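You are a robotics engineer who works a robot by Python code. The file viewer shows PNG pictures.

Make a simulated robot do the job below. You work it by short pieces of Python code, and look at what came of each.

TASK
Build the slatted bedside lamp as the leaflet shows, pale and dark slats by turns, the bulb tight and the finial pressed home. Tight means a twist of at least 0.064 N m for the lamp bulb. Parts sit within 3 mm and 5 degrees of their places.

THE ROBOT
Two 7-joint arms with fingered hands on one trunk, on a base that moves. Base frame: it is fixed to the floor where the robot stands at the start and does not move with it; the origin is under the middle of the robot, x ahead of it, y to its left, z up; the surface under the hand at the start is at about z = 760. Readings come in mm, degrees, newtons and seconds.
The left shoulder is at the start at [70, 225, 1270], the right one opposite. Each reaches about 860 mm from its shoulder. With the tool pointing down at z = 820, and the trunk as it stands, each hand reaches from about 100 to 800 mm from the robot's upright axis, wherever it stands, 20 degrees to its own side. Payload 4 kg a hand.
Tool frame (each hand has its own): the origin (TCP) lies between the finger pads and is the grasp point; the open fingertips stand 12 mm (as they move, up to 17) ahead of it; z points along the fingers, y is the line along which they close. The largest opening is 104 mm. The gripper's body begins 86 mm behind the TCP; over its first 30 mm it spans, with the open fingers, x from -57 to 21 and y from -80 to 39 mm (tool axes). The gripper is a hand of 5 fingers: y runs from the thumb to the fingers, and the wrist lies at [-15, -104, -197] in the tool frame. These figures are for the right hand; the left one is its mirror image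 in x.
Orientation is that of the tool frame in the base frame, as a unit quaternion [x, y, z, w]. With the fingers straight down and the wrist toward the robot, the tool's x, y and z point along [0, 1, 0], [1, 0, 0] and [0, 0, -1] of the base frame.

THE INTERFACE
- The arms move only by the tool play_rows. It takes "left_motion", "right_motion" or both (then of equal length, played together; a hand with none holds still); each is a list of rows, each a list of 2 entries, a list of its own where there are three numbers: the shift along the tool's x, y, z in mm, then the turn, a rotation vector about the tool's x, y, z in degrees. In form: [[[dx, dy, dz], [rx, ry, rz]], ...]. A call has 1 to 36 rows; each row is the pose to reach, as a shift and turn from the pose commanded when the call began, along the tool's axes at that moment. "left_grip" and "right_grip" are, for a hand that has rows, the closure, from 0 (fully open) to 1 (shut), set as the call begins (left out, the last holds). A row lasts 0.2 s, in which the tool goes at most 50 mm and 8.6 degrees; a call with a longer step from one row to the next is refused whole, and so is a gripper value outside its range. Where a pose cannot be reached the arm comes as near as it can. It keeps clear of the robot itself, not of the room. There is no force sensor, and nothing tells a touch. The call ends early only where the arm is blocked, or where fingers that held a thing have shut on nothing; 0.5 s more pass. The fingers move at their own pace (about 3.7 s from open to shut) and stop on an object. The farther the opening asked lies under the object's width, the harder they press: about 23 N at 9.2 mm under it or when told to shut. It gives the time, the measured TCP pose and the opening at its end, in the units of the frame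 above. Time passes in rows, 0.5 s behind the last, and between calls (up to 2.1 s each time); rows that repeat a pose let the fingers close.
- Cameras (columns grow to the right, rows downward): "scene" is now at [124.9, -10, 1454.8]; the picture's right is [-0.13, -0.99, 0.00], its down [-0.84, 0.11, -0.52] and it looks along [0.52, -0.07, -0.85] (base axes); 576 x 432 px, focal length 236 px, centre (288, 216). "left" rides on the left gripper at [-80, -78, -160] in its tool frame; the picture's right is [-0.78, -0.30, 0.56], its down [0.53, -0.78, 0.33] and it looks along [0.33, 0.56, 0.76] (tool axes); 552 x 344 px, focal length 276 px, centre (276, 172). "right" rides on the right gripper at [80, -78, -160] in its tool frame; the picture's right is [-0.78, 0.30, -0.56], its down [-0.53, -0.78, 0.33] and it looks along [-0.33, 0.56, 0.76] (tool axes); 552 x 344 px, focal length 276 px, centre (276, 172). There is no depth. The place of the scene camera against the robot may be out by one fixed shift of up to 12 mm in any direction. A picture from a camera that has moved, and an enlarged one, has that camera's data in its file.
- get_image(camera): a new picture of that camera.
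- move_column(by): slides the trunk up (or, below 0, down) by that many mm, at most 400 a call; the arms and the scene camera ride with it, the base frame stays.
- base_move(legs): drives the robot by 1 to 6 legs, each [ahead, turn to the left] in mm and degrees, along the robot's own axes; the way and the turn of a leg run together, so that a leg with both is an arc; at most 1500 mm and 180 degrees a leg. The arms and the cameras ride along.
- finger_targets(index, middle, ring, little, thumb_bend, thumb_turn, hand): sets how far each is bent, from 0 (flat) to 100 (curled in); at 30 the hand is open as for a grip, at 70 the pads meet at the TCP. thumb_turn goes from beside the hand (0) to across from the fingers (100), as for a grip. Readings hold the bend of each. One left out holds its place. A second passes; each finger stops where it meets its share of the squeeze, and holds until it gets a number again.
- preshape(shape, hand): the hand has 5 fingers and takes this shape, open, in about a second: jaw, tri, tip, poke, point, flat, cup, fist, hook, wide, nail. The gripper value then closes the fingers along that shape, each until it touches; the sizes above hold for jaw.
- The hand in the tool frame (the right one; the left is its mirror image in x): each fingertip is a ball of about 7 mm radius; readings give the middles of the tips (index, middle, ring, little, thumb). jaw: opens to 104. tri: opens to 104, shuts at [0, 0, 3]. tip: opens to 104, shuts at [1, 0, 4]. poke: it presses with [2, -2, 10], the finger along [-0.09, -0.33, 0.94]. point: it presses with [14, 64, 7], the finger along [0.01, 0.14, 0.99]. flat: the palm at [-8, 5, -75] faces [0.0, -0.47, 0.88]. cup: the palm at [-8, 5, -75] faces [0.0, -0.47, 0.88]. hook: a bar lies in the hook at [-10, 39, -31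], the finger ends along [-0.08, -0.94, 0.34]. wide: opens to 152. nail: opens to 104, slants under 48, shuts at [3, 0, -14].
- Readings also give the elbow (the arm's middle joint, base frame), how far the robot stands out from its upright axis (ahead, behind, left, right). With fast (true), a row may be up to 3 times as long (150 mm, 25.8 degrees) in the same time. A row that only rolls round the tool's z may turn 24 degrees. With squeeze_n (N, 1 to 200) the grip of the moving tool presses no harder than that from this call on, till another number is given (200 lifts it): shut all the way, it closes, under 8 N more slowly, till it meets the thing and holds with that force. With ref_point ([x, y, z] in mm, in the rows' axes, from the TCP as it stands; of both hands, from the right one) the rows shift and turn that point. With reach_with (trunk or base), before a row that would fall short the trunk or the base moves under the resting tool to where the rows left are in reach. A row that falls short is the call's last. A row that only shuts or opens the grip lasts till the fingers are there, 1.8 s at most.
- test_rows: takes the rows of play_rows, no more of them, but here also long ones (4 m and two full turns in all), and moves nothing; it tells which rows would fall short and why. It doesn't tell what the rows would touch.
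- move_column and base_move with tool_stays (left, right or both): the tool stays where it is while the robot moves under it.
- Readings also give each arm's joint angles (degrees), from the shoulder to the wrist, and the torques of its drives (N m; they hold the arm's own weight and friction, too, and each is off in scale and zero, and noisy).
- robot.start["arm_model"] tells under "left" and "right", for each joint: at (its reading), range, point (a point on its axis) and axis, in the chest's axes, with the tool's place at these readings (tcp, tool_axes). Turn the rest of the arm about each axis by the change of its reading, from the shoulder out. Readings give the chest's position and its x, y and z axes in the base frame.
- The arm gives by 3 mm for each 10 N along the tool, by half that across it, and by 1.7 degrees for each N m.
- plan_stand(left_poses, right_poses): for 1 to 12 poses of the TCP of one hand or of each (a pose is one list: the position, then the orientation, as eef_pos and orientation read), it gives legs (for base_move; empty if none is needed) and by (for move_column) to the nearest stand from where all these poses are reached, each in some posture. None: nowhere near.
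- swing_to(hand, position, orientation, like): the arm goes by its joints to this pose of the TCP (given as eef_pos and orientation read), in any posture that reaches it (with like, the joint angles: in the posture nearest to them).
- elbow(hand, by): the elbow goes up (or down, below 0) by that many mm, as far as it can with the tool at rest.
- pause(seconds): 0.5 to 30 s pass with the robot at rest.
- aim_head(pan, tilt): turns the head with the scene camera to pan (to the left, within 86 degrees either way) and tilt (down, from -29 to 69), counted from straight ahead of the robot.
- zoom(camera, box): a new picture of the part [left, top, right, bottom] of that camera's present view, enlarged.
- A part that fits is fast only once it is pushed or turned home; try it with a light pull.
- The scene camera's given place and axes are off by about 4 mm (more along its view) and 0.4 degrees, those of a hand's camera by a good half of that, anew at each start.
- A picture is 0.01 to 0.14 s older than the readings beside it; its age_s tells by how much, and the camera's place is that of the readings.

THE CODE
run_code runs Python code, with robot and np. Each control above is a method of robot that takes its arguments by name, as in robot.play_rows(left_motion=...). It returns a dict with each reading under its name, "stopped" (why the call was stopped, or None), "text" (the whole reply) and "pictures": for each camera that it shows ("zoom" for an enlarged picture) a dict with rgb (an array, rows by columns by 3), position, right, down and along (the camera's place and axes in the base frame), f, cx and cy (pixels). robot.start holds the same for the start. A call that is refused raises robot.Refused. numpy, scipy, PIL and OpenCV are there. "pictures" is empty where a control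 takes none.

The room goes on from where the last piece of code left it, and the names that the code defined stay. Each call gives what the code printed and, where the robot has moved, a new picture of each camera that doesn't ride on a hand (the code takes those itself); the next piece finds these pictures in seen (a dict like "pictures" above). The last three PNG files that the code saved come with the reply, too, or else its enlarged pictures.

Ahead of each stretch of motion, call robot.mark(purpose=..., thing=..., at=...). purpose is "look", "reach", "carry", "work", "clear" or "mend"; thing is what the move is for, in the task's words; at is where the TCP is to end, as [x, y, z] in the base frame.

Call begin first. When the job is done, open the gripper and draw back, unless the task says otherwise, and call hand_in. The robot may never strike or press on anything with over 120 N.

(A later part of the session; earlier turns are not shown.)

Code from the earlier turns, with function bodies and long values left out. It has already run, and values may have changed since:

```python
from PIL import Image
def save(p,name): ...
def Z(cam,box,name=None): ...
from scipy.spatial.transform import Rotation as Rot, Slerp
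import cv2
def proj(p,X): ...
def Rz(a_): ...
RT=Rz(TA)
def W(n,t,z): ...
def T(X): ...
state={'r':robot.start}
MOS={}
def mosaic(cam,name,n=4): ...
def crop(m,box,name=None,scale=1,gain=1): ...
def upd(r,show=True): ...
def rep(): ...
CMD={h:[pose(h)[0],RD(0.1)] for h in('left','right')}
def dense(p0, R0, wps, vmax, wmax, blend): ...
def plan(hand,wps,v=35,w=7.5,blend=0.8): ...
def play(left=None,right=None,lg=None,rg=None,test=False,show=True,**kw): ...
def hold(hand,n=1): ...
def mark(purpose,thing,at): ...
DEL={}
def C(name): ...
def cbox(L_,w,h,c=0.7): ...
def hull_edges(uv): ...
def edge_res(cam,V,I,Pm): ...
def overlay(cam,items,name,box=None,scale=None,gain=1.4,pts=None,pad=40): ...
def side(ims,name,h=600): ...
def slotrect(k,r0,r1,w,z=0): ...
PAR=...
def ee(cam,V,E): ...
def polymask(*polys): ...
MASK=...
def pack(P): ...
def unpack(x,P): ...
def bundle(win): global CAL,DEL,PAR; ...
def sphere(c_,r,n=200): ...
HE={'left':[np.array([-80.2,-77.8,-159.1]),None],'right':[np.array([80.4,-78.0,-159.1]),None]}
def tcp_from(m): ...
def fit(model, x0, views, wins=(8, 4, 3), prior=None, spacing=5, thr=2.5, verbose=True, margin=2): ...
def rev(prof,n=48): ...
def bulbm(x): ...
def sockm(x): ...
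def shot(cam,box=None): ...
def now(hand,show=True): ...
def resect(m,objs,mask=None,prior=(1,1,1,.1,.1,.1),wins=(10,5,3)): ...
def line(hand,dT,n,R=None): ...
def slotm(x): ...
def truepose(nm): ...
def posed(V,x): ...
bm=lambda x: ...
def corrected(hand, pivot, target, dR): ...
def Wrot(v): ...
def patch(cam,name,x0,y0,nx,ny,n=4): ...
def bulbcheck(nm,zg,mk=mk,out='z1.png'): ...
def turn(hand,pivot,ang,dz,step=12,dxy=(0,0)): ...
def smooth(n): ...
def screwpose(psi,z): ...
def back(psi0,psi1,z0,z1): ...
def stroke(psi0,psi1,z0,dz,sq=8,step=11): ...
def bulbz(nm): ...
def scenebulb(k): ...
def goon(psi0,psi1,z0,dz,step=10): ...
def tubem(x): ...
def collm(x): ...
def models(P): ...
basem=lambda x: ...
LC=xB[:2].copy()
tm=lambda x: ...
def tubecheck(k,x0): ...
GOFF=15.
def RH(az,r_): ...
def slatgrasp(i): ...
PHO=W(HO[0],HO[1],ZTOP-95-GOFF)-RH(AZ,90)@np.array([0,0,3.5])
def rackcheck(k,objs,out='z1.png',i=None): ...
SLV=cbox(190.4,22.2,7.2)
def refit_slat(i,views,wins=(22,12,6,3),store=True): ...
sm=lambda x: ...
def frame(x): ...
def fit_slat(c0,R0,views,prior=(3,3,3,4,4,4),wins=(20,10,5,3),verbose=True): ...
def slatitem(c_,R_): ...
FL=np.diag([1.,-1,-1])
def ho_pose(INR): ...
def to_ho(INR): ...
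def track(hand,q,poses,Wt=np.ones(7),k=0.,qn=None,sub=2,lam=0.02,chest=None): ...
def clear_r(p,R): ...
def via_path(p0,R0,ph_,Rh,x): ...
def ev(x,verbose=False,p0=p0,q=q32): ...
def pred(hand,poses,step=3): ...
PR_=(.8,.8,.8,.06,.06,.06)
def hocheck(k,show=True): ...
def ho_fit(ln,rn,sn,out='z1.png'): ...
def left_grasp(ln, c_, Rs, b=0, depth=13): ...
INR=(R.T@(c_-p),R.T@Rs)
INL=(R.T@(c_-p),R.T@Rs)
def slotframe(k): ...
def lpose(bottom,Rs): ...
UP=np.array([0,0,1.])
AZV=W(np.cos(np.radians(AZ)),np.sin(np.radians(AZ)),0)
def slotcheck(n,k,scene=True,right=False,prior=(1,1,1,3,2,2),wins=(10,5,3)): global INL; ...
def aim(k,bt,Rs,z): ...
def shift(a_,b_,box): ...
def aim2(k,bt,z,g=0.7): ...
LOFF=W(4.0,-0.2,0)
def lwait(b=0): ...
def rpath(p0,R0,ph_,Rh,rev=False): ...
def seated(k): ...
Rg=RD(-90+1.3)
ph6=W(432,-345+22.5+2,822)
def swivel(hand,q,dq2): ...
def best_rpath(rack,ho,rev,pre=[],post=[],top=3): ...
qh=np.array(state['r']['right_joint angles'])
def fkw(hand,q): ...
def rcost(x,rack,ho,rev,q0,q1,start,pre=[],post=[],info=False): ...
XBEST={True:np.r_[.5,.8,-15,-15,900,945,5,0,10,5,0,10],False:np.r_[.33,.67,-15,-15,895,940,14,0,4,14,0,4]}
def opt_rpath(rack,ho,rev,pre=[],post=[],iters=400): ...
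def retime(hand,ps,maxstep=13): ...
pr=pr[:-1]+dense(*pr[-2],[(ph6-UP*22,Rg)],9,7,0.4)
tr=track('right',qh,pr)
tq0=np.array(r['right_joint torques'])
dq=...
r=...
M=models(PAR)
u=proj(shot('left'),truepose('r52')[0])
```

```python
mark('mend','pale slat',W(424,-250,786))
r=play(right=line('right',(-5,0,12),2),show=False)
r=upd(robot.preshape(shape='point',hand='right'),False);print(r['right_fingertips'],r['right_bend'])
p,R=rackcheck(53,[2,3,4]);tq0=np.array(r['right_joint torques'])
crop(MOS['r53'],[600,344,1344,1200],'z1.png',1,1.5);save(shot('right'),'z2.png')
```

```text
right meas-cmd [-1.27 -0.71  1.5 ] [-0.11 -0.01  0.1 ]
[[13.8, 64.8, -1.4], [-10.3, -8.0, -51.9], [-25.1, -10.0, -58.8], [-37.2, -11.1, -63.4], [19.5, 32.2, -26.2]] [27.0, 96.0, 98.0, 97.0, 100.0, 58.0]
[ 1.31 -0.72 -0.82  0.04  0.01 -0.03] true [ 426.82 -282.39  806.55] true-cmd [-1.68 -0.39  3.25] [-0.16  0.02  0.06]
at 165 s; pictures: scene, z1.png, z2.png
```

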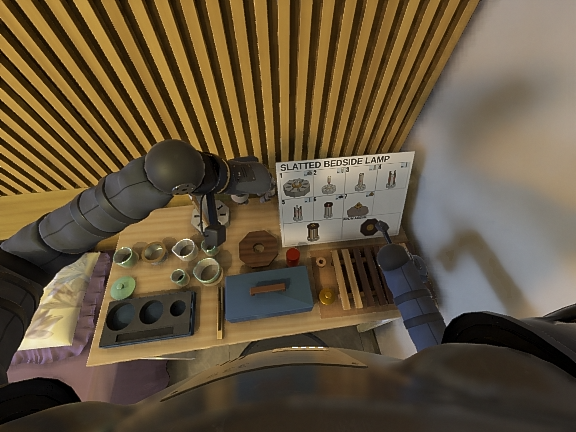

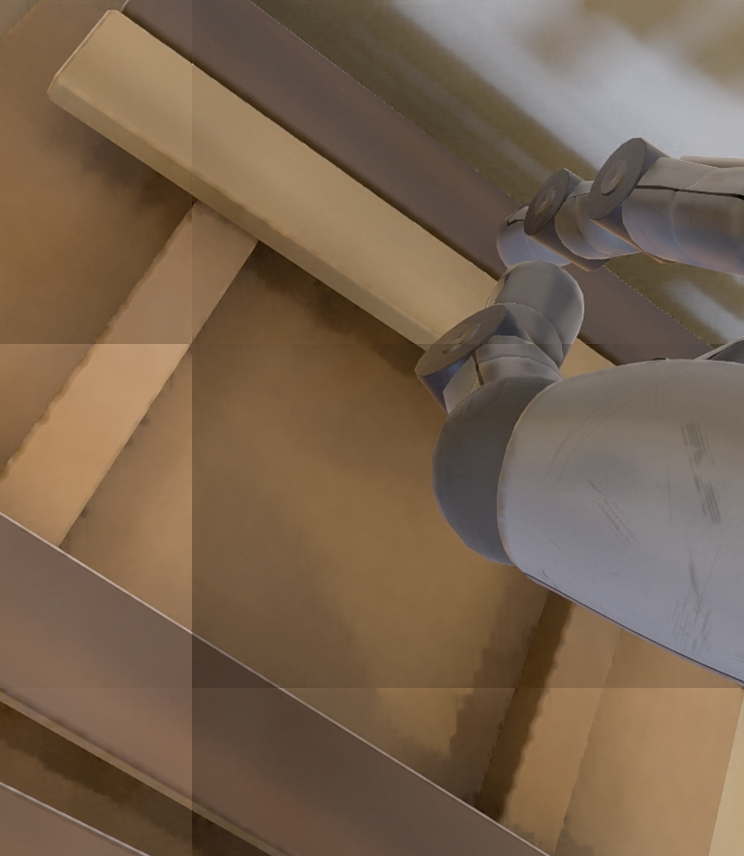

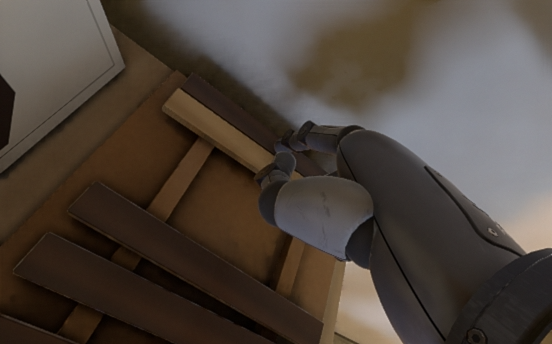

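```python
r=play(right=plan('right',[(CMD['right'][0]+W(-3,3,-15),CMD['right'][1]),(CMD['right'][0]+W(-3,3,-20.5),CMD['right'][1],0.4)],v=7,blend=0.3),show=False);dq=np.array(r['right_joint torques'])-tq0;print(dq)
if dq[3]>-0.8:
    r=play(right=line('right',(0,0,-1.5),1),show=False);dq=np.array(r['right_joint torques'])-tq0;print(dq)
if dq[3]<-0.7:
    r=play(right=plan('right',[(CMD['right'][0]+W(0,35,0),CMD['right'][1])],v=6,blend=0.5),show=False);print(np.array(r['right_joint torques'])-tq0,r['right_fingertips'])
p,R=rackcheck(54,[2,3,4])
PAR['sl'][23]=-313
M=models(PAR);overlay(C('r54'),[M['sl%d'%j] for j in(3,4,6,7)],'z1.png',box=[240,344,1344,1376]);
```

```text
right meas-cmd [ 0.87 -1.1   4.7 ] [-1.01 -0.31 -0.02]
[-1.3  -1.19 -0.27 -2.89  0.82  0.09  0.06]
   right meas-cmd [ 2.25 -3.72  3.4 ] [-1.01 -0.31 -0.02]
[-2.3  -3.42 -2.16 -2.36  1.65 -0.08 -0.11] [[14.9, 63.4, 0.0], [-9.9, -7.0, -58.0], [-24.2, -9.6, -62.2], [-36.5, -10.3, -66.6], [16.6, 31.2, -26.3]]
[ 0.5  -0.31 -0.42 -0.01  0.05  0.03] true [ 427.81 -246.78  787.79] true-cmd [ 2.31 -2.78  4.99] [-1.2  -0.31 -0.  ]
at 169 s; pictures: scene, z1.png
```

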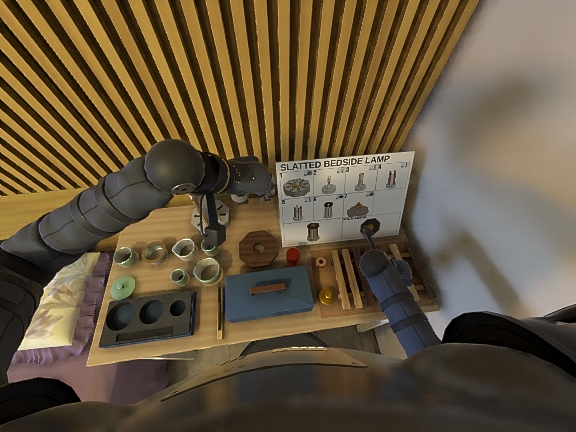

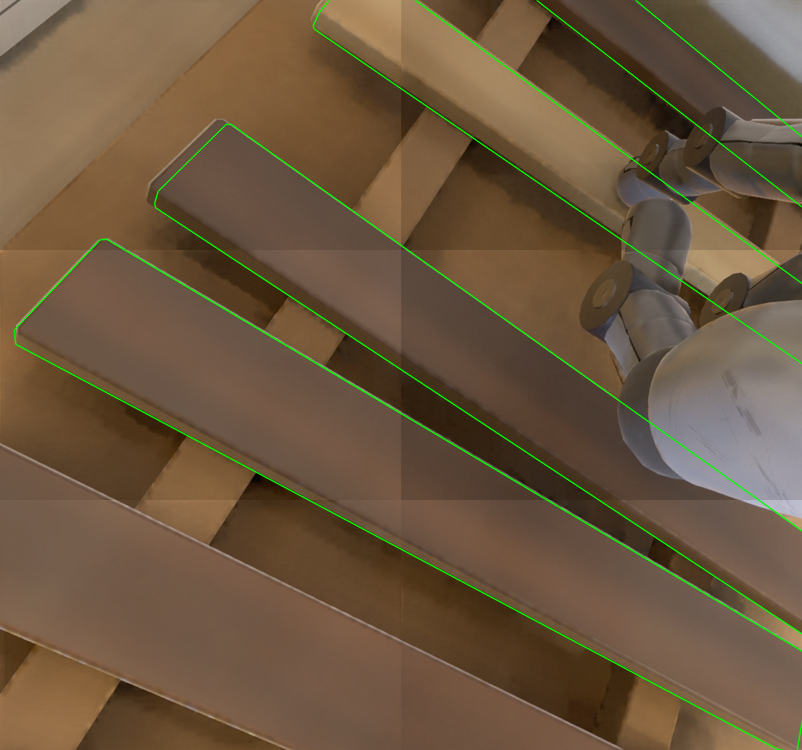

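```python
R0=CMD['right'][1];mark('work','dark slats (room for the fingers)',W(426,-130,785))
def drag(tf,dt,zc=784.0):
    p0=CMD['right'][0];c0=T(p0);t0=tf+65.3
    wp=[(W(c0[0],c0[1],793),R0,0.4),(W(426,t0,794),R0),(W(426,t0,zc),R0,0.3)]
    ps=dense(p0,R0,wp,18,7,0.3);ps+=dense(*ps[-1],[(W(426,t0+dt,zc),R0)],6,7,0.5)
    r=play(right=ps,show=False);print(np.array(r['right_joint torques'])-tq0)
drag(-245,-30)
p,R=rackcheck(55,[1,2,3]);PAR['sl'][16:19]=[440,-273.5,-3.2]
for i in(4,6): refit_slat(i,[(C('r55'),MASK['r2'])],wins=(14,8,3))
if abs(PAR['sl'][17]+273.5)<3:
    drag(-213.4,-22);drag(-175.7,-20.3)
    PAR['sl'][11]=-194.5;PAR['sl'][14]=-234
    p,R=rackcheck(56,[0,1])
    for i in(2,3): refit_slat(i,[(C('r56'),MASK['r2'])],wins=(14,8,3))
    M=models(PAR);overlay(C('r56'),[M['sl%d'%j] for j in(0,1,2,3,4,6)],'z1.png',box=[240,344,1344,1376]);
Z('scene',[320,230,448,326],'z2.png');
```

```text
right meas-cmd [2.21 0.39 4.6 ] [-0.89 -0.41  0.21]
[-2.47 -1.3  -0.03 -3.29  0.78 -0.34  0.03]
[-0.91 -0.47 -0.21 -0.05 -0.01  0.09] true [ 428.21 -208.8   786.55] true-cmd [2.21 0.9  2.55] [-0.89 -0.39  0.17]
fit [ 438.01 -271.6    -0.76] +- [0.17 0.16 0.15] ['v0/0 n48 1.74']
fit [ 438.59 -312.33    1.63] +- [19.99  0.57  0.11] ['v0/0 n62 0.06']
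   right meas-cmd [0.8  1.77 1.3 ] [-0.89 -0.41  0.09]
[-1.78 -1.99  0.31 -2.39  1.   -0.08 -0.02]
   right meas-cmd [0.67 0.7  3.3 ] [-0.78 -0.29  0.09]
[-0.82 -3.61 -1.01 -2.43  0.94 -0.21 -0.03]
[-2.04  1.08 -0.36 -0.06 -0.04  0.06] true [ 427.01 -128.05  786.71] true-cmd [1.01 2.65 2.71] [-0.73 -0.36  0.07]
fit [ 442.43 -193.84   -0.89] +- [0.27 0.07 0.07] ['v0/0 n60 0.10']
fit [ 440.5  -231.07   -1.13] +- [20.    0.4   0.13] ['v0/0 n47 0.05']
at 179 s; pictures: scene, z1.png, z2.png
```

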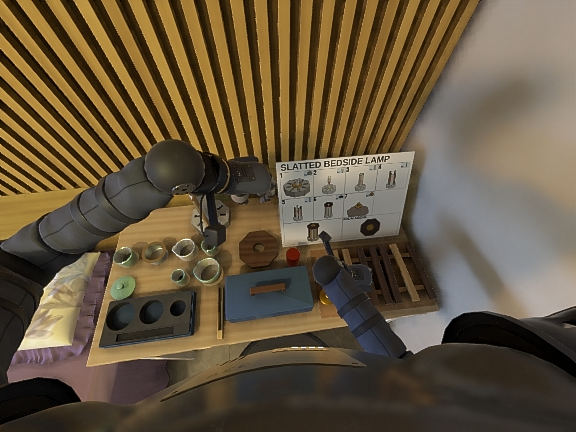

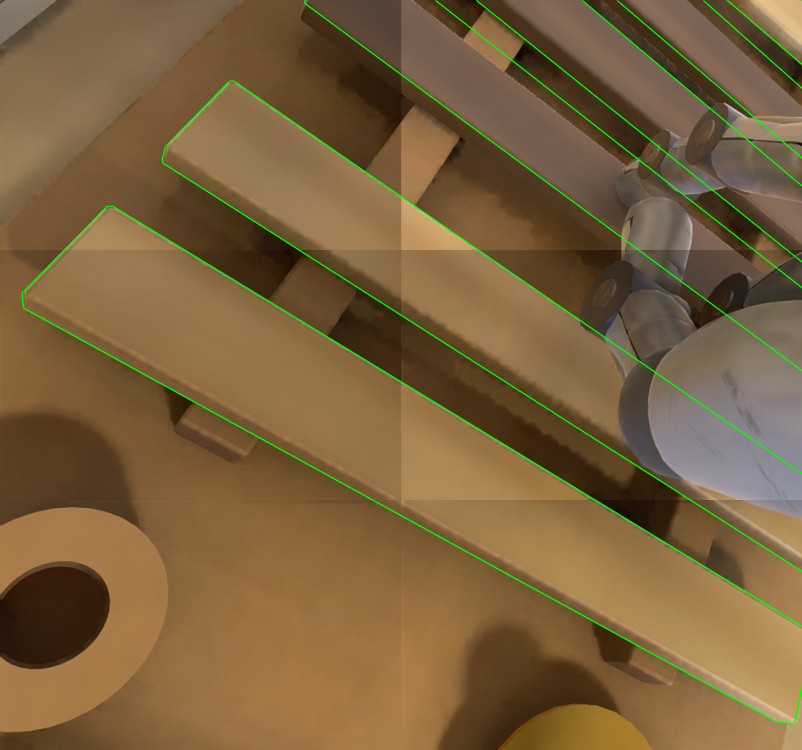

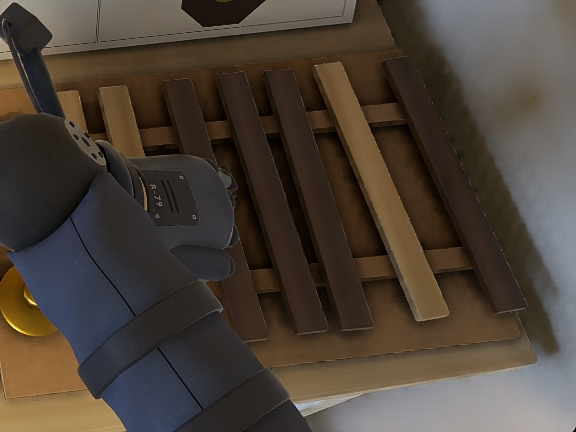

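```python
patch('scene','s56',288,216,1,1);m=MOS['s56'];m2=patch('scene','tmp',288,108,1,1);m['rgb']=np.maximum(m['rgb'],m2['rgb'])
DEL['s56']=resect(m,['leaf'],prior=PR_,wins=(4,2));PAR['sl'][16:19]=[440,-262,-3]
for i in(2,3,4,6,7): refit_slat(i,[(C('s56'),None)],wins=(5,3,2))
M=models(PAR);overlay(C('s56'),[M['sl%d'%j] for j in(0,1,2,3,4,6,7)],'z1.png',gain=1.8);
```

```text
fit [ 442.68 -190.53   -1.8 ] +- [0.42 0.2  0.19] ['v0/0 n45 0.83']
fit [ 441.8  -231.56   -1.16] +- [0.46 0.13 0.14] ['v0/0 n51 0.16']
fit [ 440.72 -265.69   -3.12] +- [0.39 0.14 0.15] ['v0/0 n50 0.25']
fit [ 439.71 -312.35    1.56] +- [0.36 0.13 0.14] ['v0/0 n51 0.07']
fit [ 439.52 -371.59    1.25] +- [0.89 0.18 0.2 ] ['v0/0 n32 0.12']
at 179 s; pictures: z1.png
```

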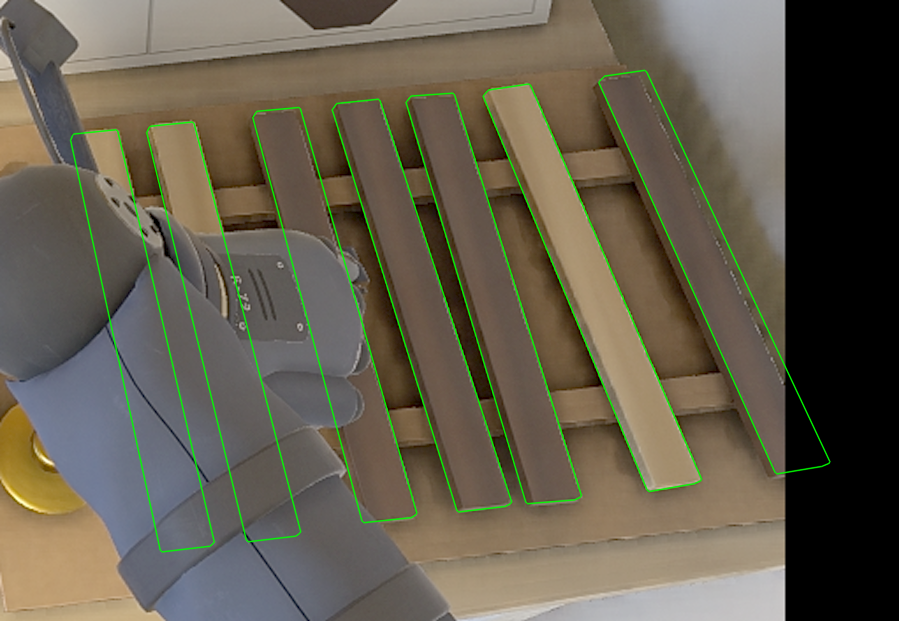

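```python
PAR['sl'][10:13]=[442.4,-193.8,-0.9]
drag(-265.7,-8.5)
ROFF=W(0,0.5,-0.5)
pg,Rg=slatgrasp(6);p0,R0=CMD['right']
mark('reach','pale slat',pg)
r=play(right=plan('right',[(p0+UP*12,R0,0.5),(pg+UP*25+ROFF,Rg)],v=18,blend=0.5),show=False)
r=upd(robot.preshape(shape='tri',hand='right'),False)
r=play(right=plan('right',[(pg+UP*17+ROFF,Rg)],v=1.2,blend=0.3),rg=0.745,show=False);print(r['t'],r['right_grip_width'],r['right_fingertips'])
p,R=rackcheck(57,[3,6,7]);PAR['sl'][17]=-271.5
for i in(4,6): refit_slat(i,[(C('r57'),MASK['r2'])],wins=(20,10,5,3))
M=models(PAR);overlay(C('r57'),[M['sl%d'%j] for j in(3,4,6,7)],'z1.png',box=[240,344,1344,1376]);
```

```text
right meas-cmd [ 3.24 -0.58  3.5 ] [-0.77 -0.41  0.09]
[-1.62 -0.08  0.26 -2.68  0.81 -0.11 -0.07]
   right meas-cmd [ 1.46 -2.18  0.4 ] [-0.11 -0.01 -0.17]
   right meas-cmd [ 0.76 -0.05  1.1 ] [-0.11 -0.01 -0.17]
188.0 26.5 [[7.9, 19.9, 4.1], [-9.4, 20.4, 4.4], [-24.7, -8.0, -54.7], [-36.5, -7.2, -60.5], [0.2, -21.4, 3.2]]
[-1.6  -0.76  0.6   0.01 -0.03  0.07] true [ 425.89 -312.89  796.63] true-cmd [ 1.17 -0.63 -1.17] [-0.19 -0.03 -0.17]
fit [ 439.44 -268.08   -2.99] +- [0.03 0.02 0.02] ['v0/0 n98 0.05']
fit [ 439.78 -312.41    1.57] +- [0.04 0.03 0.03] ['v0/0 n155 0.26']
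at 188 s; pictures: scene, z1.png
```

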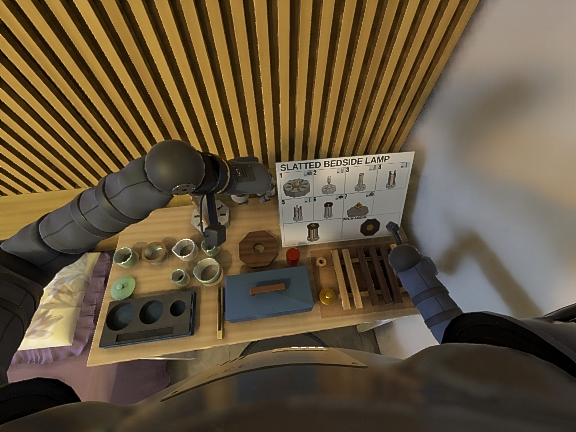

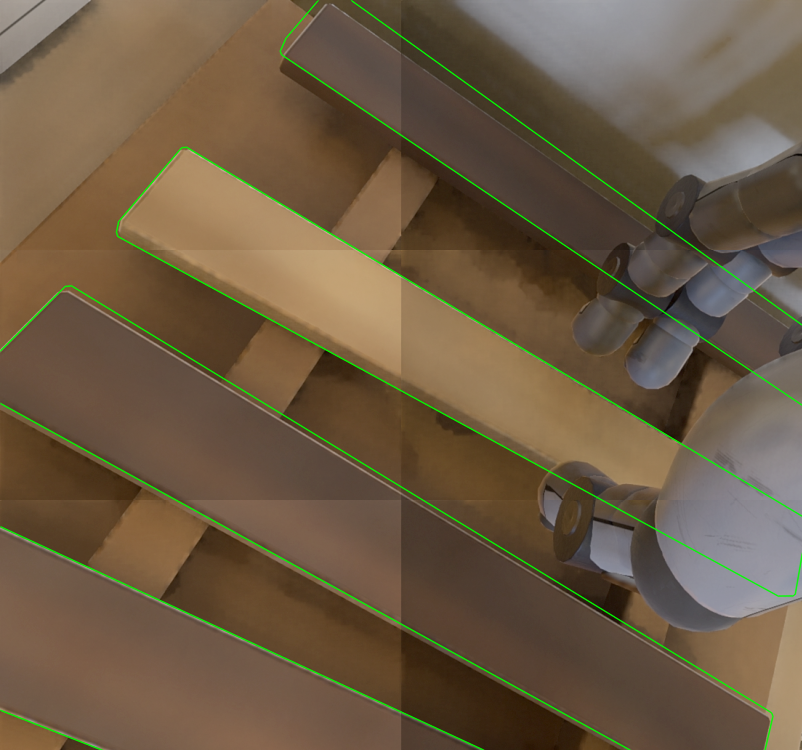

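```python
PAR['sl'][25:28]=[437.2,-367.3,1.4];refit_slat(7,[(C('r57'),MASK['r2'])],wins=(5,3))
def pick_down(i,p,R,dt=1.0):
    pg,Rg=slatgrasp(i);tg=pg+W(0,dt,0.2)+(CMD['right'][0]-p);Rc=CMD['right'][1]@R.T@Rg;tq=np.array(state['r']['right_joint torques'])
    r=play(right=plan('right',[(tg+UP*11,Rc),(tg,Rc,0.8)],v=5,blend=0.3),show=False);dq=np.array(r['right_joint torques'])-tq;print('dq',dq,r['right_fingertips'][:2]);return dq
def pick_close(i,n,refs,name):
    global INR
    r=play(right=hold('right',3),rg=1,squeeze_n=10,show=False);print(r['right_grip_width'],r['right_fingertips'])
    assert 11<r['right_grip_width']<23
    p0,R0=CMD['right'];mark('carry',name,PHO)
    r=play(right=plan('right',[(p0+[0,0,8],R0,0.4),(p0+[0,0,40],R0)],v=16,blend=0.5),show=False);print(r['right_grip_width'],r['right_fingertips'])
    p,R=rackcheck(n,refs)
    c_,Rs,_=fit_slat(p+R@np.array([GOFF,-0.4,3.8]),R@FL@Rz(1),[(C('r%d'%n),MASK['r2'])],prior=(2,2,1,3,2,3),wins=(26,14,7,3))
    INR=(R.T@(c_-p),R.T@Rs);print(INR[0],np.degrees(Rot.from_matrix(FL@INR[1]).as_rotvec()))
    overlay(C('r%d'%n),slatitem(c_,Rs),'z1.png',pad=60)
dq=pick_down(6,p,R)
if dq[3]>-1.2: pick_close(6,58,[3,7],'pale slat')
```

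```text
fit [ 437.31 -367.27    1.3 ] +- [0.05 0.08 0.07] ['v0/0 n91 0.21']
   right meas-cmd [ 1.13 -0.11  0.43] [-0.41 -0.05  0.  ]
dq [ 0.42 -0.41  0.26  0.43  0.08  0.04  0.01] [[7.9, 19.9, 4.1], [-9.4, 20.4, 4.4]]
   right meas-cmd [ 1.13 -0.11  0.33] [-0.41 -0.16  0.12]
16.9 [[9.3, 14.5, 4.2], [-8.5, 16.1, 3.2], [-25.0, -7.0, -63.9], [-35.9, -7.5, -69.0], [-0.7, -17.0, 3.1]]
   right meas-cmd [0.51 0.01 2.23] [-0.29 -0.15  0.12]
16.9 [[9.3, 14.5, 4.2], [-8.5, 16.1, 3.2], [-25.1, -5.4, -64.5], [-36.7, -6.1, -70.4], [-0.7, -17.0, 3.1]]
[-2.2  -0.29  1.64 -0.02 -0.04  0.05] true [ 424.55 -311.76  822.06] true-cmd [ 0.93 -0.57 -0.61] [-0.2  -0.1   0.15]
fit [-0.3  -0.93 -0.53  1.51  1.15 -0.63] +- [0.15 0.27 0.63 1.22 0.32 0.14] ['v0/0 n200 0.07']
[14.71  0.54  4.33] [1.5  1.17 0.37]
at 192 s; pictures: scene, z1.png
```

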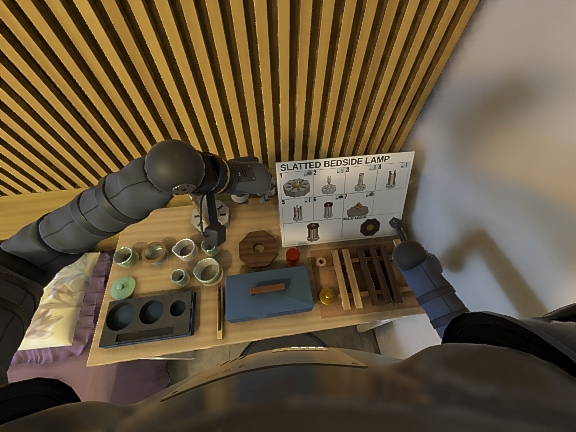

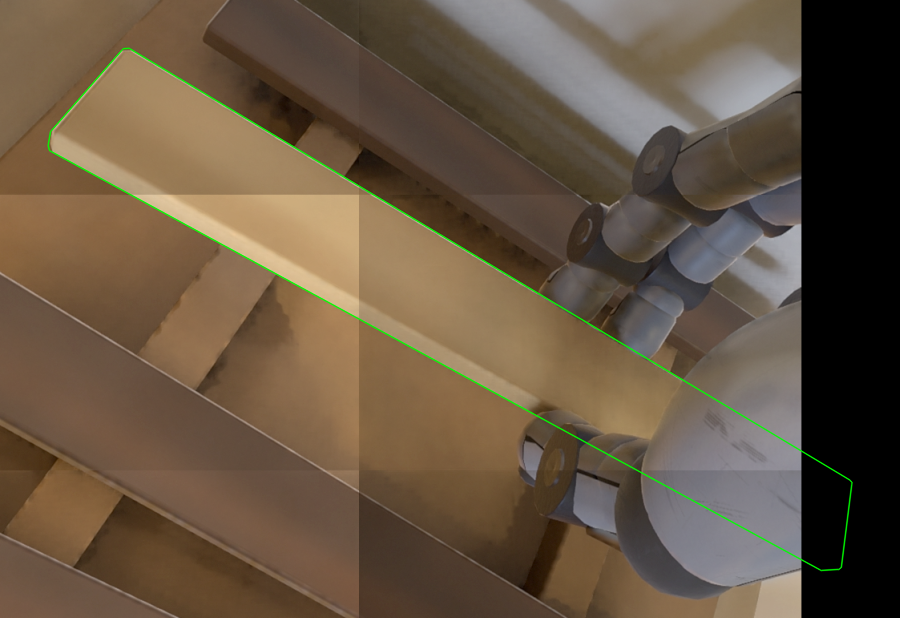

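```python
def transfer(name,iters=350):
    pr=retime('right',opt_rpath(tuple(CMD['right']),ho_pose(INR),False,iters=iters))
    n,tx=play(right=pr,test=True);assert tx.startswith('every row'),tx
    mark('carry',name,pr[-1][0]);r=play(right=pr);assert not r['stopped'];print(r['right_fingertips'])
transfer('pale slat',600)
def hocheck(k,show=True):
    ln,rn,sn='l%d'%k,'r%d'%k,'s%d'%k
    patch('left',ln,230,0,2,4);patch('right',rn,0,86,3,2);patch('scene',sn,170,150,2,1)
    DEL[ln]=resect(MOS[ln],['leaf','cap'],MASK['l3'],prior=PR_,wins=(6,3));DEL[sn]=resect(MOS[sn],['leaf','base'],prior=PR_,wins=(4,2))
    DEL[rn]=resect(MOS[rn],['wall','leaf'],MASK['r2'],prior=PR_,wins=(6,3))
    pl_,Rl=truepose(ln);p,R=truepose(rn)
    print('L true-cmd',T(pl_-CMD['left'][0]),'R true-cmd',T(p-CMD['right'][0]))
    return ln,rn,sn
ln,rn,sn=hocheck(59);c_,Rs=ho_fit(ln,rn,sn)
```

```text
rpath 26.9 (21, 475, -248, -273, 31, 13, np.float64(6.0), array([ -0.,   6., -12.,  79., 105., -56., -14.])) [  0.34   0.7    8.1    3.09 876.56 938.1   -1.49  20.47  -4.38  -0.32  -0.9    8.33]
t 197.0 stopped None chest [ 119.22  108.65 1349.4 ]
  left T [ 557.42  130.66 1098.  ] y [ 0.26 -0.97 -0.01] z [ 0.33  0.1  -0.94] w 22.7 q [ 50.  32. -60. 127.  46. -77.  -3.] elbow [ 416.  494. 1174.]
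  right T [558.57 127.39 954.1 ] y [ 0.97  0.23 -0.01] z [-0.23  0.97  0.02] w 16.9 q [  2.  11. -19.  79. 113. -51. -16.] elbow [ 215. -173. 1023.]
   right meas-cmd [ 1.24  1.16 -0.91] [ 0.18 -0.   -0.01]
[[9.3, 14.5, 4.2], [-8.5, 16.1, 3.2], [-25.1, -5.4, -64.5], [-36.7, -6.1, -70.4], [-0.7, -17.0, 3.1]]
L true-cmd [-2.88  0.01 -1.54] R true-cmd [ 2.11 -0.29 -1.22]
fit [-0.44  0.51  0.71  0.74 -0.58  0.07] +- [0.04 0.03 0.03 0.19 0.03 0.03] ['v0/0 n131 0.32', 'v1/0 n202 0.69', 'v2/0 n40 1.48']
slat top [ 559.02  128.09 1063.34] axis [0.002, -0.011, 1.0] az 105.6
at 197 s; pictures: scene
```

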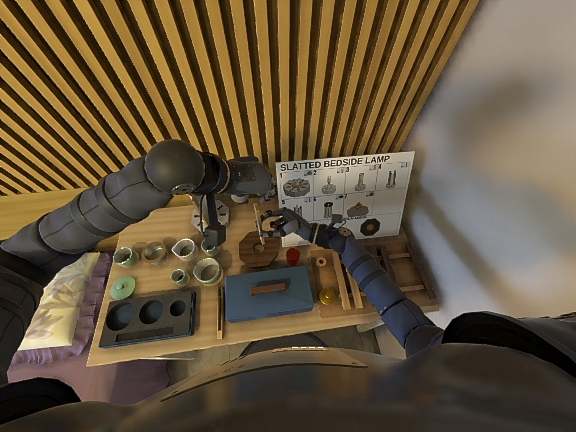

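```python
def take(n,name,b,depth,ln,c_,Rs):
    global INR,INL
    pg,Rg=left_grasp(ln,c_,Rs,b,depth)
    pl=plan('left',[(pg+Rs[:,0]*(depth+10),Rg),(pg,Rg,0.8)],v=14,blend=0.5)
    mark('reach',name,pg);r=play(left=pl,show=False)
    p,R=truepose('r'+ln[1:]);INR=(R.T@(c_-p),R.T@Rs)
    ln,rn,sn=hocheck(n);c_,Rs=ho_fit(ln,rn,sn)
    pg,Rg=left_grasp(ln,c_,Rs,b,depth);e_=np.linalg.norm(pg-CMD['left'][0]);print('centring',T(pg-CMD['left'][0]));assert e_<5
    r=play(left=[(pg,Rg) if e_>0.9 else tuple(CMD['left'])]*5,lg=1,squeeze_n=200,show=False);print(r['t'],r['left_grip_width'],r['left_fingertips'])
    ln,rn,sn=hocheck(n+1);c_,Rs=ho_fit(ln,rn,sn,'z2.png')
    p,R=truepose(ln);v=R.T@(c_+Rs[:,0]*(95.2-depth)-p);print('in tool',v)
    assert 1.2<r['left_grip_width']<8 and np.linalg.norm(v-[1.9,-1,3.6])<3
    mark('clear',name,CMD['right'][0]);r=play(right=hold('right',3),rg=0.6,show=False);print(r['t'],r['left_grip_width'],r['left_fingertips'])
    ln,rn,sn=hocheck(n+2);c_,Rs=ho_fit(ln,rn,sn,'z3.png')
    p,R=truepose(ln);INL=(R.T@(c_-p),R.T@Rs);print('in tool',R.T@(c_+Rs[:,0]*(95.2-depth)-p),'bottom',R.T@(c_-Rs[:,0]*95.2-p))
take(60,'pale slat',20,13,ln,c_,Rs)
```

```text
left meas-cmd [-4.74  0.02 -0.2 ] [-0.06  0.28 -0.02]
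L true-cmd [-4.7  -1.14  0.26] R true-cmd [ 2.09 -0.54 -1.43]
fit [-0.12 -0.13  0.08  0.38  0.16 -0.69] +- [0.07 0.02 0.02 0.14 0.02 0.03] ['v0/0 n164 0.28', 'v1/0 n180 0.70', 'v2/0 n37 1.34']
slat top [ 560.32  128.49 1063.  ] axis [0.014, -0.004, 1.0] az 105.9
centring [ 3.01  1.47 -2.1 ]
   left meas-cmd [-4.81 -0.85  0.7 ] [0.22 0.38 0.3 ]
200.2 1.1 [[-9.2, 6.5, 4.5], [10.7, 7.3, 4.1], [24.8, -7.5, -58.3], [36.1, -7.5, -65.4], [-0.5, -10.2, 3.2]]
L true-cmd [-4.54 -1.01  0.09] R true-cmd [ 2.07 -0.37 -1.23]
fit [ 0.5  -0.37  0.08  1.99  0.35 -1.14] +- [0.05 0.02 0.02 0.16 0.03 0.03] ['v0/0 n147 0.33', 'v1/0 n174 0.55', 'v2/0 n40 1.38']
slat top [ 561.17  129.2  1063.81] axis [0.021, 0.001, 1.0] az 107.6
in tool [ 2.91 -1.01  2.92]
Traceback (most recent call last):
  File "code95", line 17, in <module>
    take(60,'pale slat',20,13,ln,c_,Rs)
    ~~~~^^^^^^^^^^^^^^^^^^^^^^^^^^^^^^^
  File "code95", line 13, in take
    assert 1.2<r['left_grip_width']<8 and np.linalg.norm(v-[1.9,-1,3.6])<3
           ^^^^^^^^^^^^^^^^^^^^^^^^^^^^^^^^^^^^^^^^^^^^^^^^^^^^^^^^^^^^^^^
AssertionError
at 200 s; pictures: scene
```

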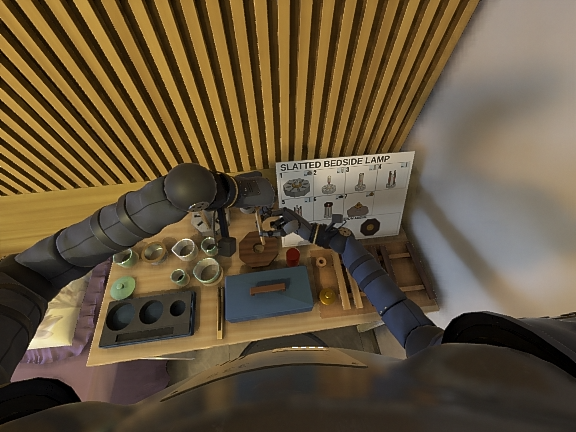

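```python
import os,glob
print(len(glob.glob('*')),os.getcwd(),[f for f in os.listdir('.')][:12])
i1=Z('right',[40,60,200,190])['rgb'];i2=Z('left',[230,170,340,270])['rgb']
side([(255*(i/255.)**0.65).astype(np.uint8) for i in(i1,i2)],'z1.png',450)
```

```text
8 /workdir/runs/start0 ['now.json', '.link', 'r.png', '.new', '.mark', '.shown', 'z3.png', 'z1.png', 'l.png', 'printed.txt', 'pics', 'z2.png']
at 200 s; pictures: z1.png
```

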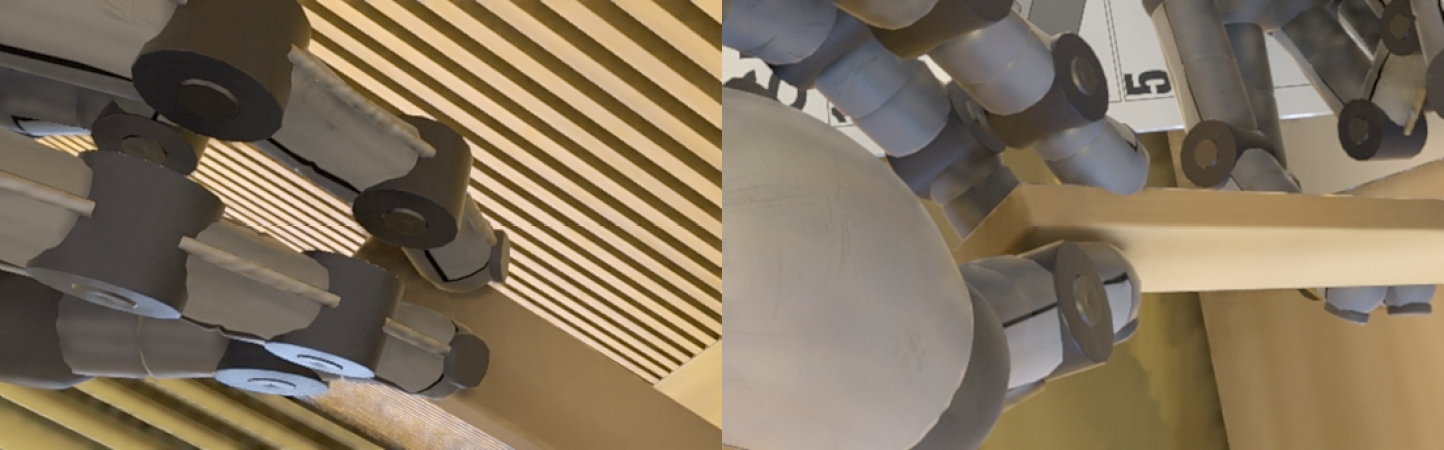

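View /workdir/runs/start0/z2.png

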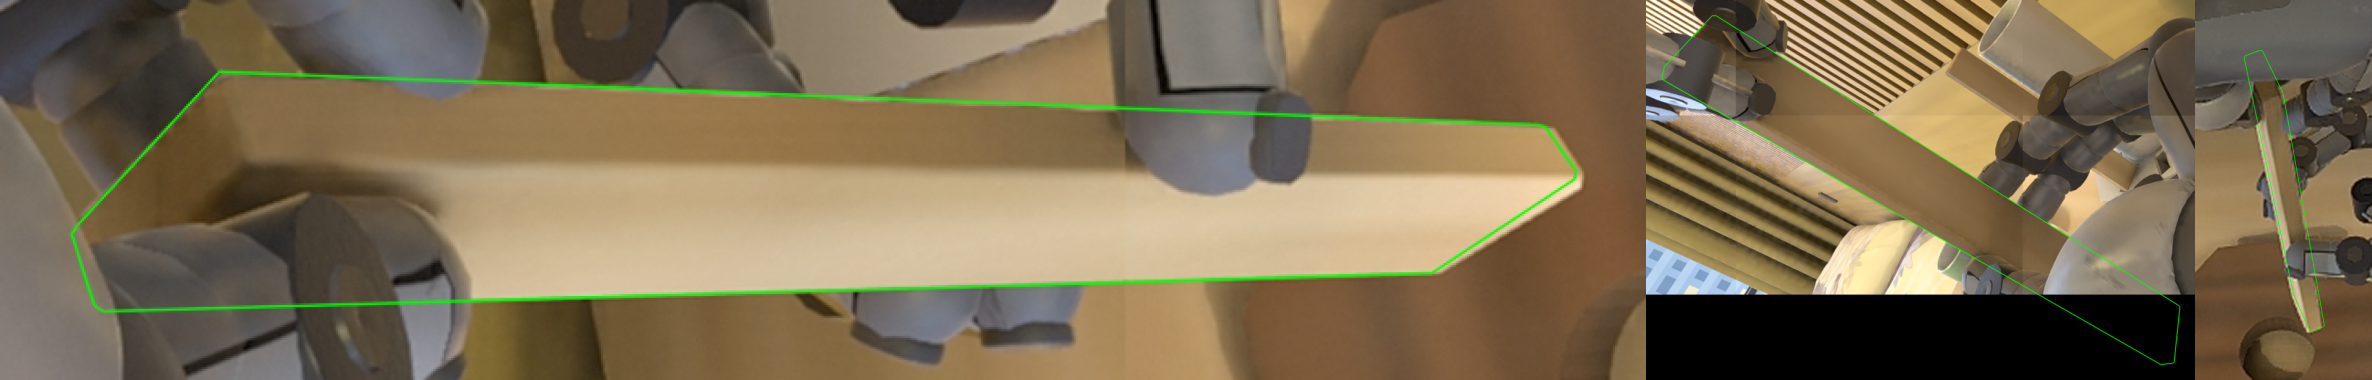

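```python
def side(ims,name,h=600):
    h=min(h,int(1590/sum(i.shape[1]/i.shape[0] for i in ims)))
    Image.fromarray(np.hstack([cv2.resize(i,(int(i.shape[1]*h/i.shape[0]),h),interpolation=cv2.INTER_AREA) for i in ims])).save(name)
def letgo_right(n,name,depth):
    global INL
    mark('clear',name,CMD['right'][0]);r=play(right=hold('right',3),rg=0.6,show=False);print(r['t'],r['left_grip_width'],r['left_fingertips'])
    ln,rn,sn=hocheck(n);c_,Rs=ho_fit(ln,rn,sn,'z3.png')
    p,R=truepose(ln);INL=(R.T@(c_-p),R.T@Rs);print('in tool',R.T@(c_+Rs[:,0]*(95.2-depth)-p),'bottom',R.T@(c_-Rs[:,0]*95.2-p))
letgo_right(62,'pale slat',13)
HANDL=np.array([[9,8,4],[10,28,3],[12,42,-22],[30,38,-30],[46,34,-36],[37,-5,-68],[46,25,-80],[44,0,-110],[-14,35,-30],[-12,30,-80],[0,-35,-60],[-80,-78,-160],[15,-104,-197],[15,-60,-140]],float);HLRAD=np.array([8,10,10,10,10,8,13,14,10,13,20,30,48,42.])
def wall_l(p,R): X=(HANDL@R.T+p)@RT;return (823.2-0.012*(X[:,1]-320)-X[:,0]-HLRAD).min()
def slat_clear(p,R,filled):
    V=(SLV@INL[1].T+INL[0])@R.T+p-LOFF;c0=V.mean(0);Rs=R@INL[1]
    P=np.array([c0+Rs@[a_,b_,0] for a_ in np.linspace(-95,95,12) for b_ in(-11,-5,0,5,11)])@RT
    d_=[np.maximum(np.linalg.norm(P[:,:2]-LC,axis=1)-28.4,P[:,2]-947).min()]
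    for k in filled:
        sp,Rk,rad=slotframe(k);Q=(P@RT.T-sp)@Rk;d_.append((np.linalg.norm(np.maximum(0,np.abs(Q)-[166,11,3.6]),axis=1)-3.6).min())
    return min(d_)
k=0;sp,Rk,rad=slotframe(k);tan=np.cross(UP,rad);p0,R0=CMD['left']
pl=plan('left',[(p0+AZV*40,R0,0.7),lpose(sp-rad*22-tan*85+UP*70,Rk),(*lpose(sp+rad*5-tan*35+UP*55,Rk),0.6),(*lpose(sp+rad*3+UP*30,Rk),0.5),(*lpose(sp+rad*0.5+UP*5,Rk),0.4)],v=30,blend=1.0)
pred('left',pl);print(play(left=pl,test=True));print('wall',min(wall_l(p-LOFF,R) for p,R in pl),'slat',np.array([slat_clear(p,R,[4]) for p,R in pl]))
pg,Rg=slatgrasp(1);pr_next=retime('right',opt_rpath((pg+UP*40,Rg),CMD['right'],True,iters=500))
for p,R in pr_next[4:12]:
    cm={'position':p+R@HE['right'][0],'right':R@HE['right'][1][:,0],'down':R@HE['right'][1][:,1],'along':R@HE['right'][1][:,2],'f':276.5,'cx':276,'cy':172}
    print(T(p).round(),T(cm['position']).round(),proj(cm,np.array([sp,sp+UP*190])).round().tolist())
```

```text
right meas-cmd [ 1.27  0.96 -1.01] [-0.    0.02 -0.18]
202.0 0.0 [[-10.9, 5.0, 3.7], [7.7, 6.9, 4.8], [25.1, -4.3, -65.6], [36.2, -6.0, -71.2], [-0.5, -10.2, 3.2]]
L true-cmd [-4.4  -0.8  -0.02] R true-cmd [ 2.1  -0.53 -1.41]
fit [ 0.14  1.48 -1.82  1.87 -0.77 -1.89] +- [0.06 0.02 0.02 0.15 0.03 0.03] ['v0/0 n155 0.43', 'v1/0 n179 0.48', 'v2/0 n39 1.17']
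slat top [ 560.61  128.98 1063.23] axis [0.039, -0.014, 0.999] az 107.4
in tool [ 1.85 -1.04  3.02] bottom [-62.08  -3.4  168.49]
 pred left 21 elbow t 499.0 542.0 qmin [ 44.  33. -62.  61.  41. -72. -93.] qmax [ 58.  42. -54. 126.  94. -58.  -4.] step 10.0 end [ 54.  34. -54.  61.  94. -62. -93.]
(21, 'every row is in reach\nleft fingertips at the last pose, as now bent (base frame): [[794.0, 203.0, 971.0], [810.0, 198.0, 977.0], [804.0, 212.0, 1049.0], [813.0, 212.0, 1058.0], [806.0, 217.0, 975.0]]')
wall 15.817645258632183 slat [202.52 196.43 184.56 167.42 147.22 128.07 109.04  89.08  73.19  63.05  52.23  41.36  31.26  23.46  17.01  11.64   8.84   7.58   6.68   6.2    6.1 ]
rpath 33.5 (21, 371, -227, -280, 31, 26, np.float64(10.0), array([ -13.,   10.,  -24.,  108.,  -31., -107.,  111.])) [  0.81   1.12 -17.6  -10.62 947.6  944.15  24.98  -3.01  16.99   3.64  -2.33  16.31]
[560. 144. 949.] [ 522.    0. 1074.] [[297.0, 132.0], [205.0, 62.0]]
[560. 147. 948.] [ 523.   11. 1081.] [[286.0, 128.0], [192.0, 56.0]]
[559. 148. 946.] [ 524.   20. 1089.] [[273.0, 123.0], [175.0, 51.0]]
[556. 145. 945.] [ 524.   29. 1098.] [[254.0, 118.0], [152.0, 46.0]]
[548. 133. 945.] [ 521.   28. 1107.] [[225.0, 113.0], [113.0, 46.0]]
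[537. 114. 946.] [ 515.   20. 1115.] [[193.0, 112.0], [67.0, 52.0]]
[525.  94. 945.] [ 511.   10. 1120.] [[157.0, 115.0], [14.0, 64.0]]
[515.  72. 941.] [ 506.    1. 1122.] [[115.0, 123.0], [-57.0, 78.0]]
at 202 s; pictures: scene, z3.png
```

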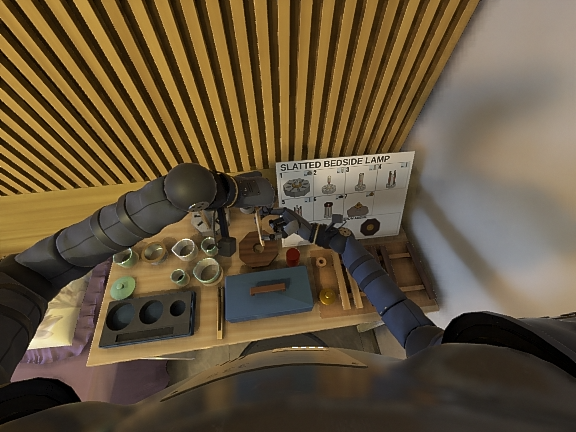

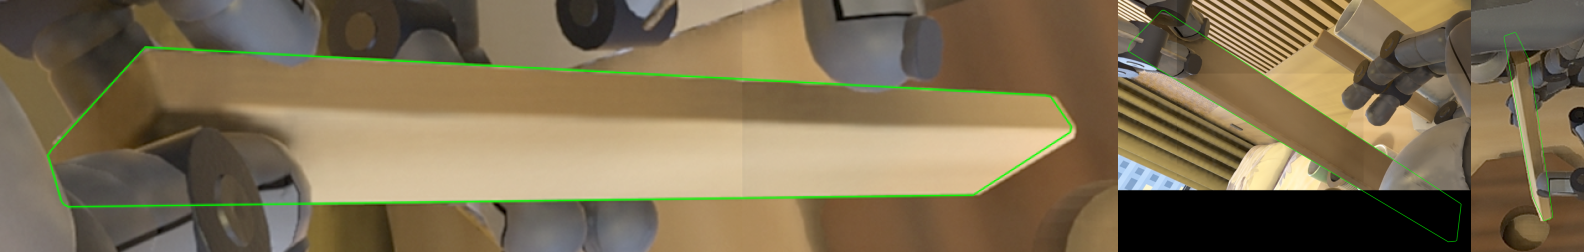

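```python
i3=Z('right',[40,60,200,190])['rgb'];i4=Z('left',[230,170,340,270])['rgb']
g=lambda i:(255*(i/255.)**0.65).astype(np.uint8)
Image.fromarray(np.vstack([np.hstack([g(i1),g(i2)]),np.hstack([g(i3),g(i4)])])).resize((1545,963)).save('z1.png')
print(shift('l61','l62',(1080,690,1170,790)),shift('l61','l62',(1095,890,1160,965)))
```

```text
[2.0, -1.0] [1.6, -3.5]
at 202 s; pictures: z1.png
```

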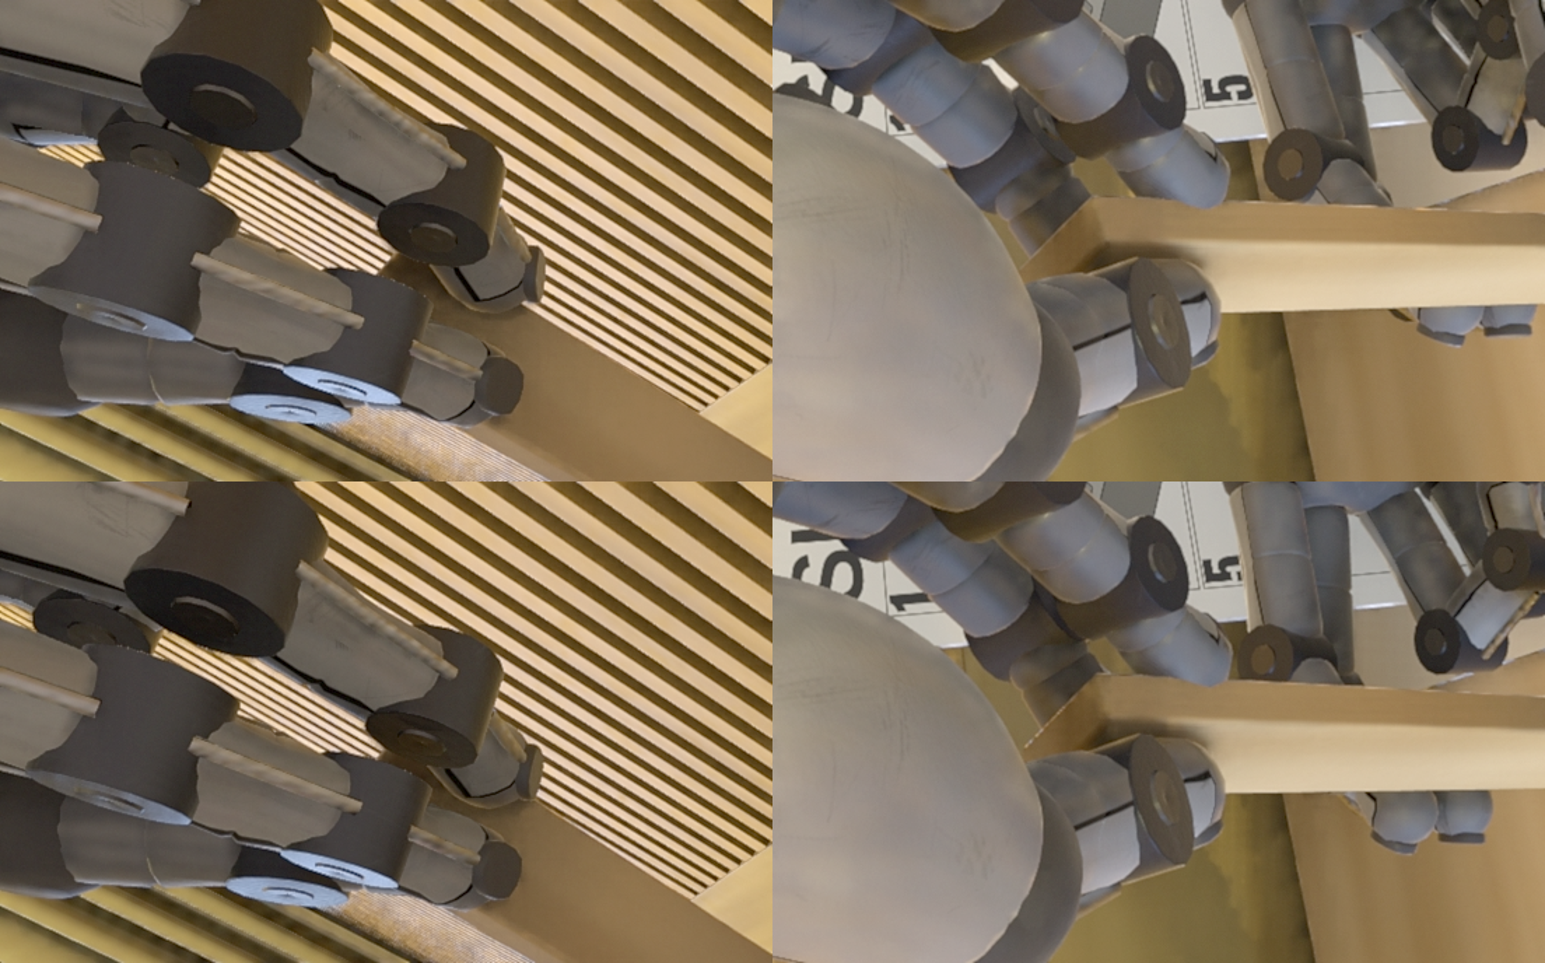

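```python
_rcost=rcost
def rcost(x,*a_,**kw):
    if kw.get('info'): return _rcost(x,*a_,**kw)
    return _rcost(x,*a_,**kw)+60*max(0,x[1]-0.95)
cands=[]
for x0 in(np.r_[.56,.89,-25,-29,922,955,13,-4,13,-2,-9,0],np.r_[.5,.85,8,3,890,940,0,20,-4,0,0,8],np.r_[.6,.9,0,0,930,950,10,10,15,5,5,15]):
    XBEST[True]=x0
    try: ps=opt_rpath((pg+UP*40,Rg),CMD['right'],True,iters=500);cands.append((XBEST[True].copy(),ps))
    except AssertionError: pass
def camview(p,R,X):
    cm={'position':p+R@HE['right'][0],'right':R@HE['right'][1][:,0],'down':R@HE['right'][1][:,1],'along':R@HE['right'][1][:,2],'f':276.5,'cx':276,'cy':172}
    return cm['position'],proj(cm,X)
for x_,ps in cands:
    ps=retime('right',ps);print(len(ps))
    for j in range(4,11): o,uv=camview(*ps[j],np.array([sp,sp+UP*190]));print(j,T(ps[j][0]).round(),T(o).round(),uv.round().tolist())
mark('carry','pale slat',pl[-1][0]-UP*29)
r=play(left=pl);print(r['left_grip_width'],r['left_fingertips'],r['left_joint torques'])
```

```text
rpath 38.4 (21, 343, -241, -299, 34, 27, np.float64(6.0), array([ -13.,   10.,  -24.,  108.,  -30., -108.,  111.])) [  0.76   0.95  38.97  19.99 953.79 955.47   7.36   5.38  15.87  -7.7   -0.53   6.39]
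rpath 38.7 (21, 386, -238, -296, 32, 27, np.float64(9.0), array([ -13.,    9.,  -23.,  108.,  -31., -107.,  110.])) [  0.38   0.93  42.09  57.19 931.14 964.18  -2.25  13.67   3.36 -11.8   -0.86   2.95]
rpath 37.9 (22, 331, -237, -295, 34, 26, np.float64(6.0), array([ -14.,    7.,  -21.,  108.,  -33., -106.,  108.])) [  0.64   0.95   5.69   1.08 937.41 938.71   4.17  14.66  21.41 -10.85  -2.71   4.92]
t 206.7 stopped None chest [ 119.28  108.96 1349.5 ]
  left T [767.84 313.31 977.8 ] y [-0.07 -1.    0.01] z [ 0.35 -0.04 -0.94] w 0.0 q [ 53.  34. -52.  62.  92. -63. -92.] elbow [ 421.  505. 1188.]
  right T [558.59 127.19 953.9 ] y [ 0.97  0.23 -0.01] z [-0.23  0.97  0.02] w 41.2 q [  2.  11. -19.  79. 113. -51. -16.] elbow [ 217. -171. 1024.]
   left meas-cmd [-4.36  0.8  -0.87] [-0.08  0.3   0.18]
0.0 [[-10.9, 5.0, 3.7], [7.2, 6.4, 3.4], [25.1, -4.3, -65.6], [36.2, -6.0, -71.2], [-1.4, -10.1, 3.2]] [21.52, 3.77, 5.07, 4.8, 0.53, 0.46, -0.03]
at 207 s; pictures: scene
```

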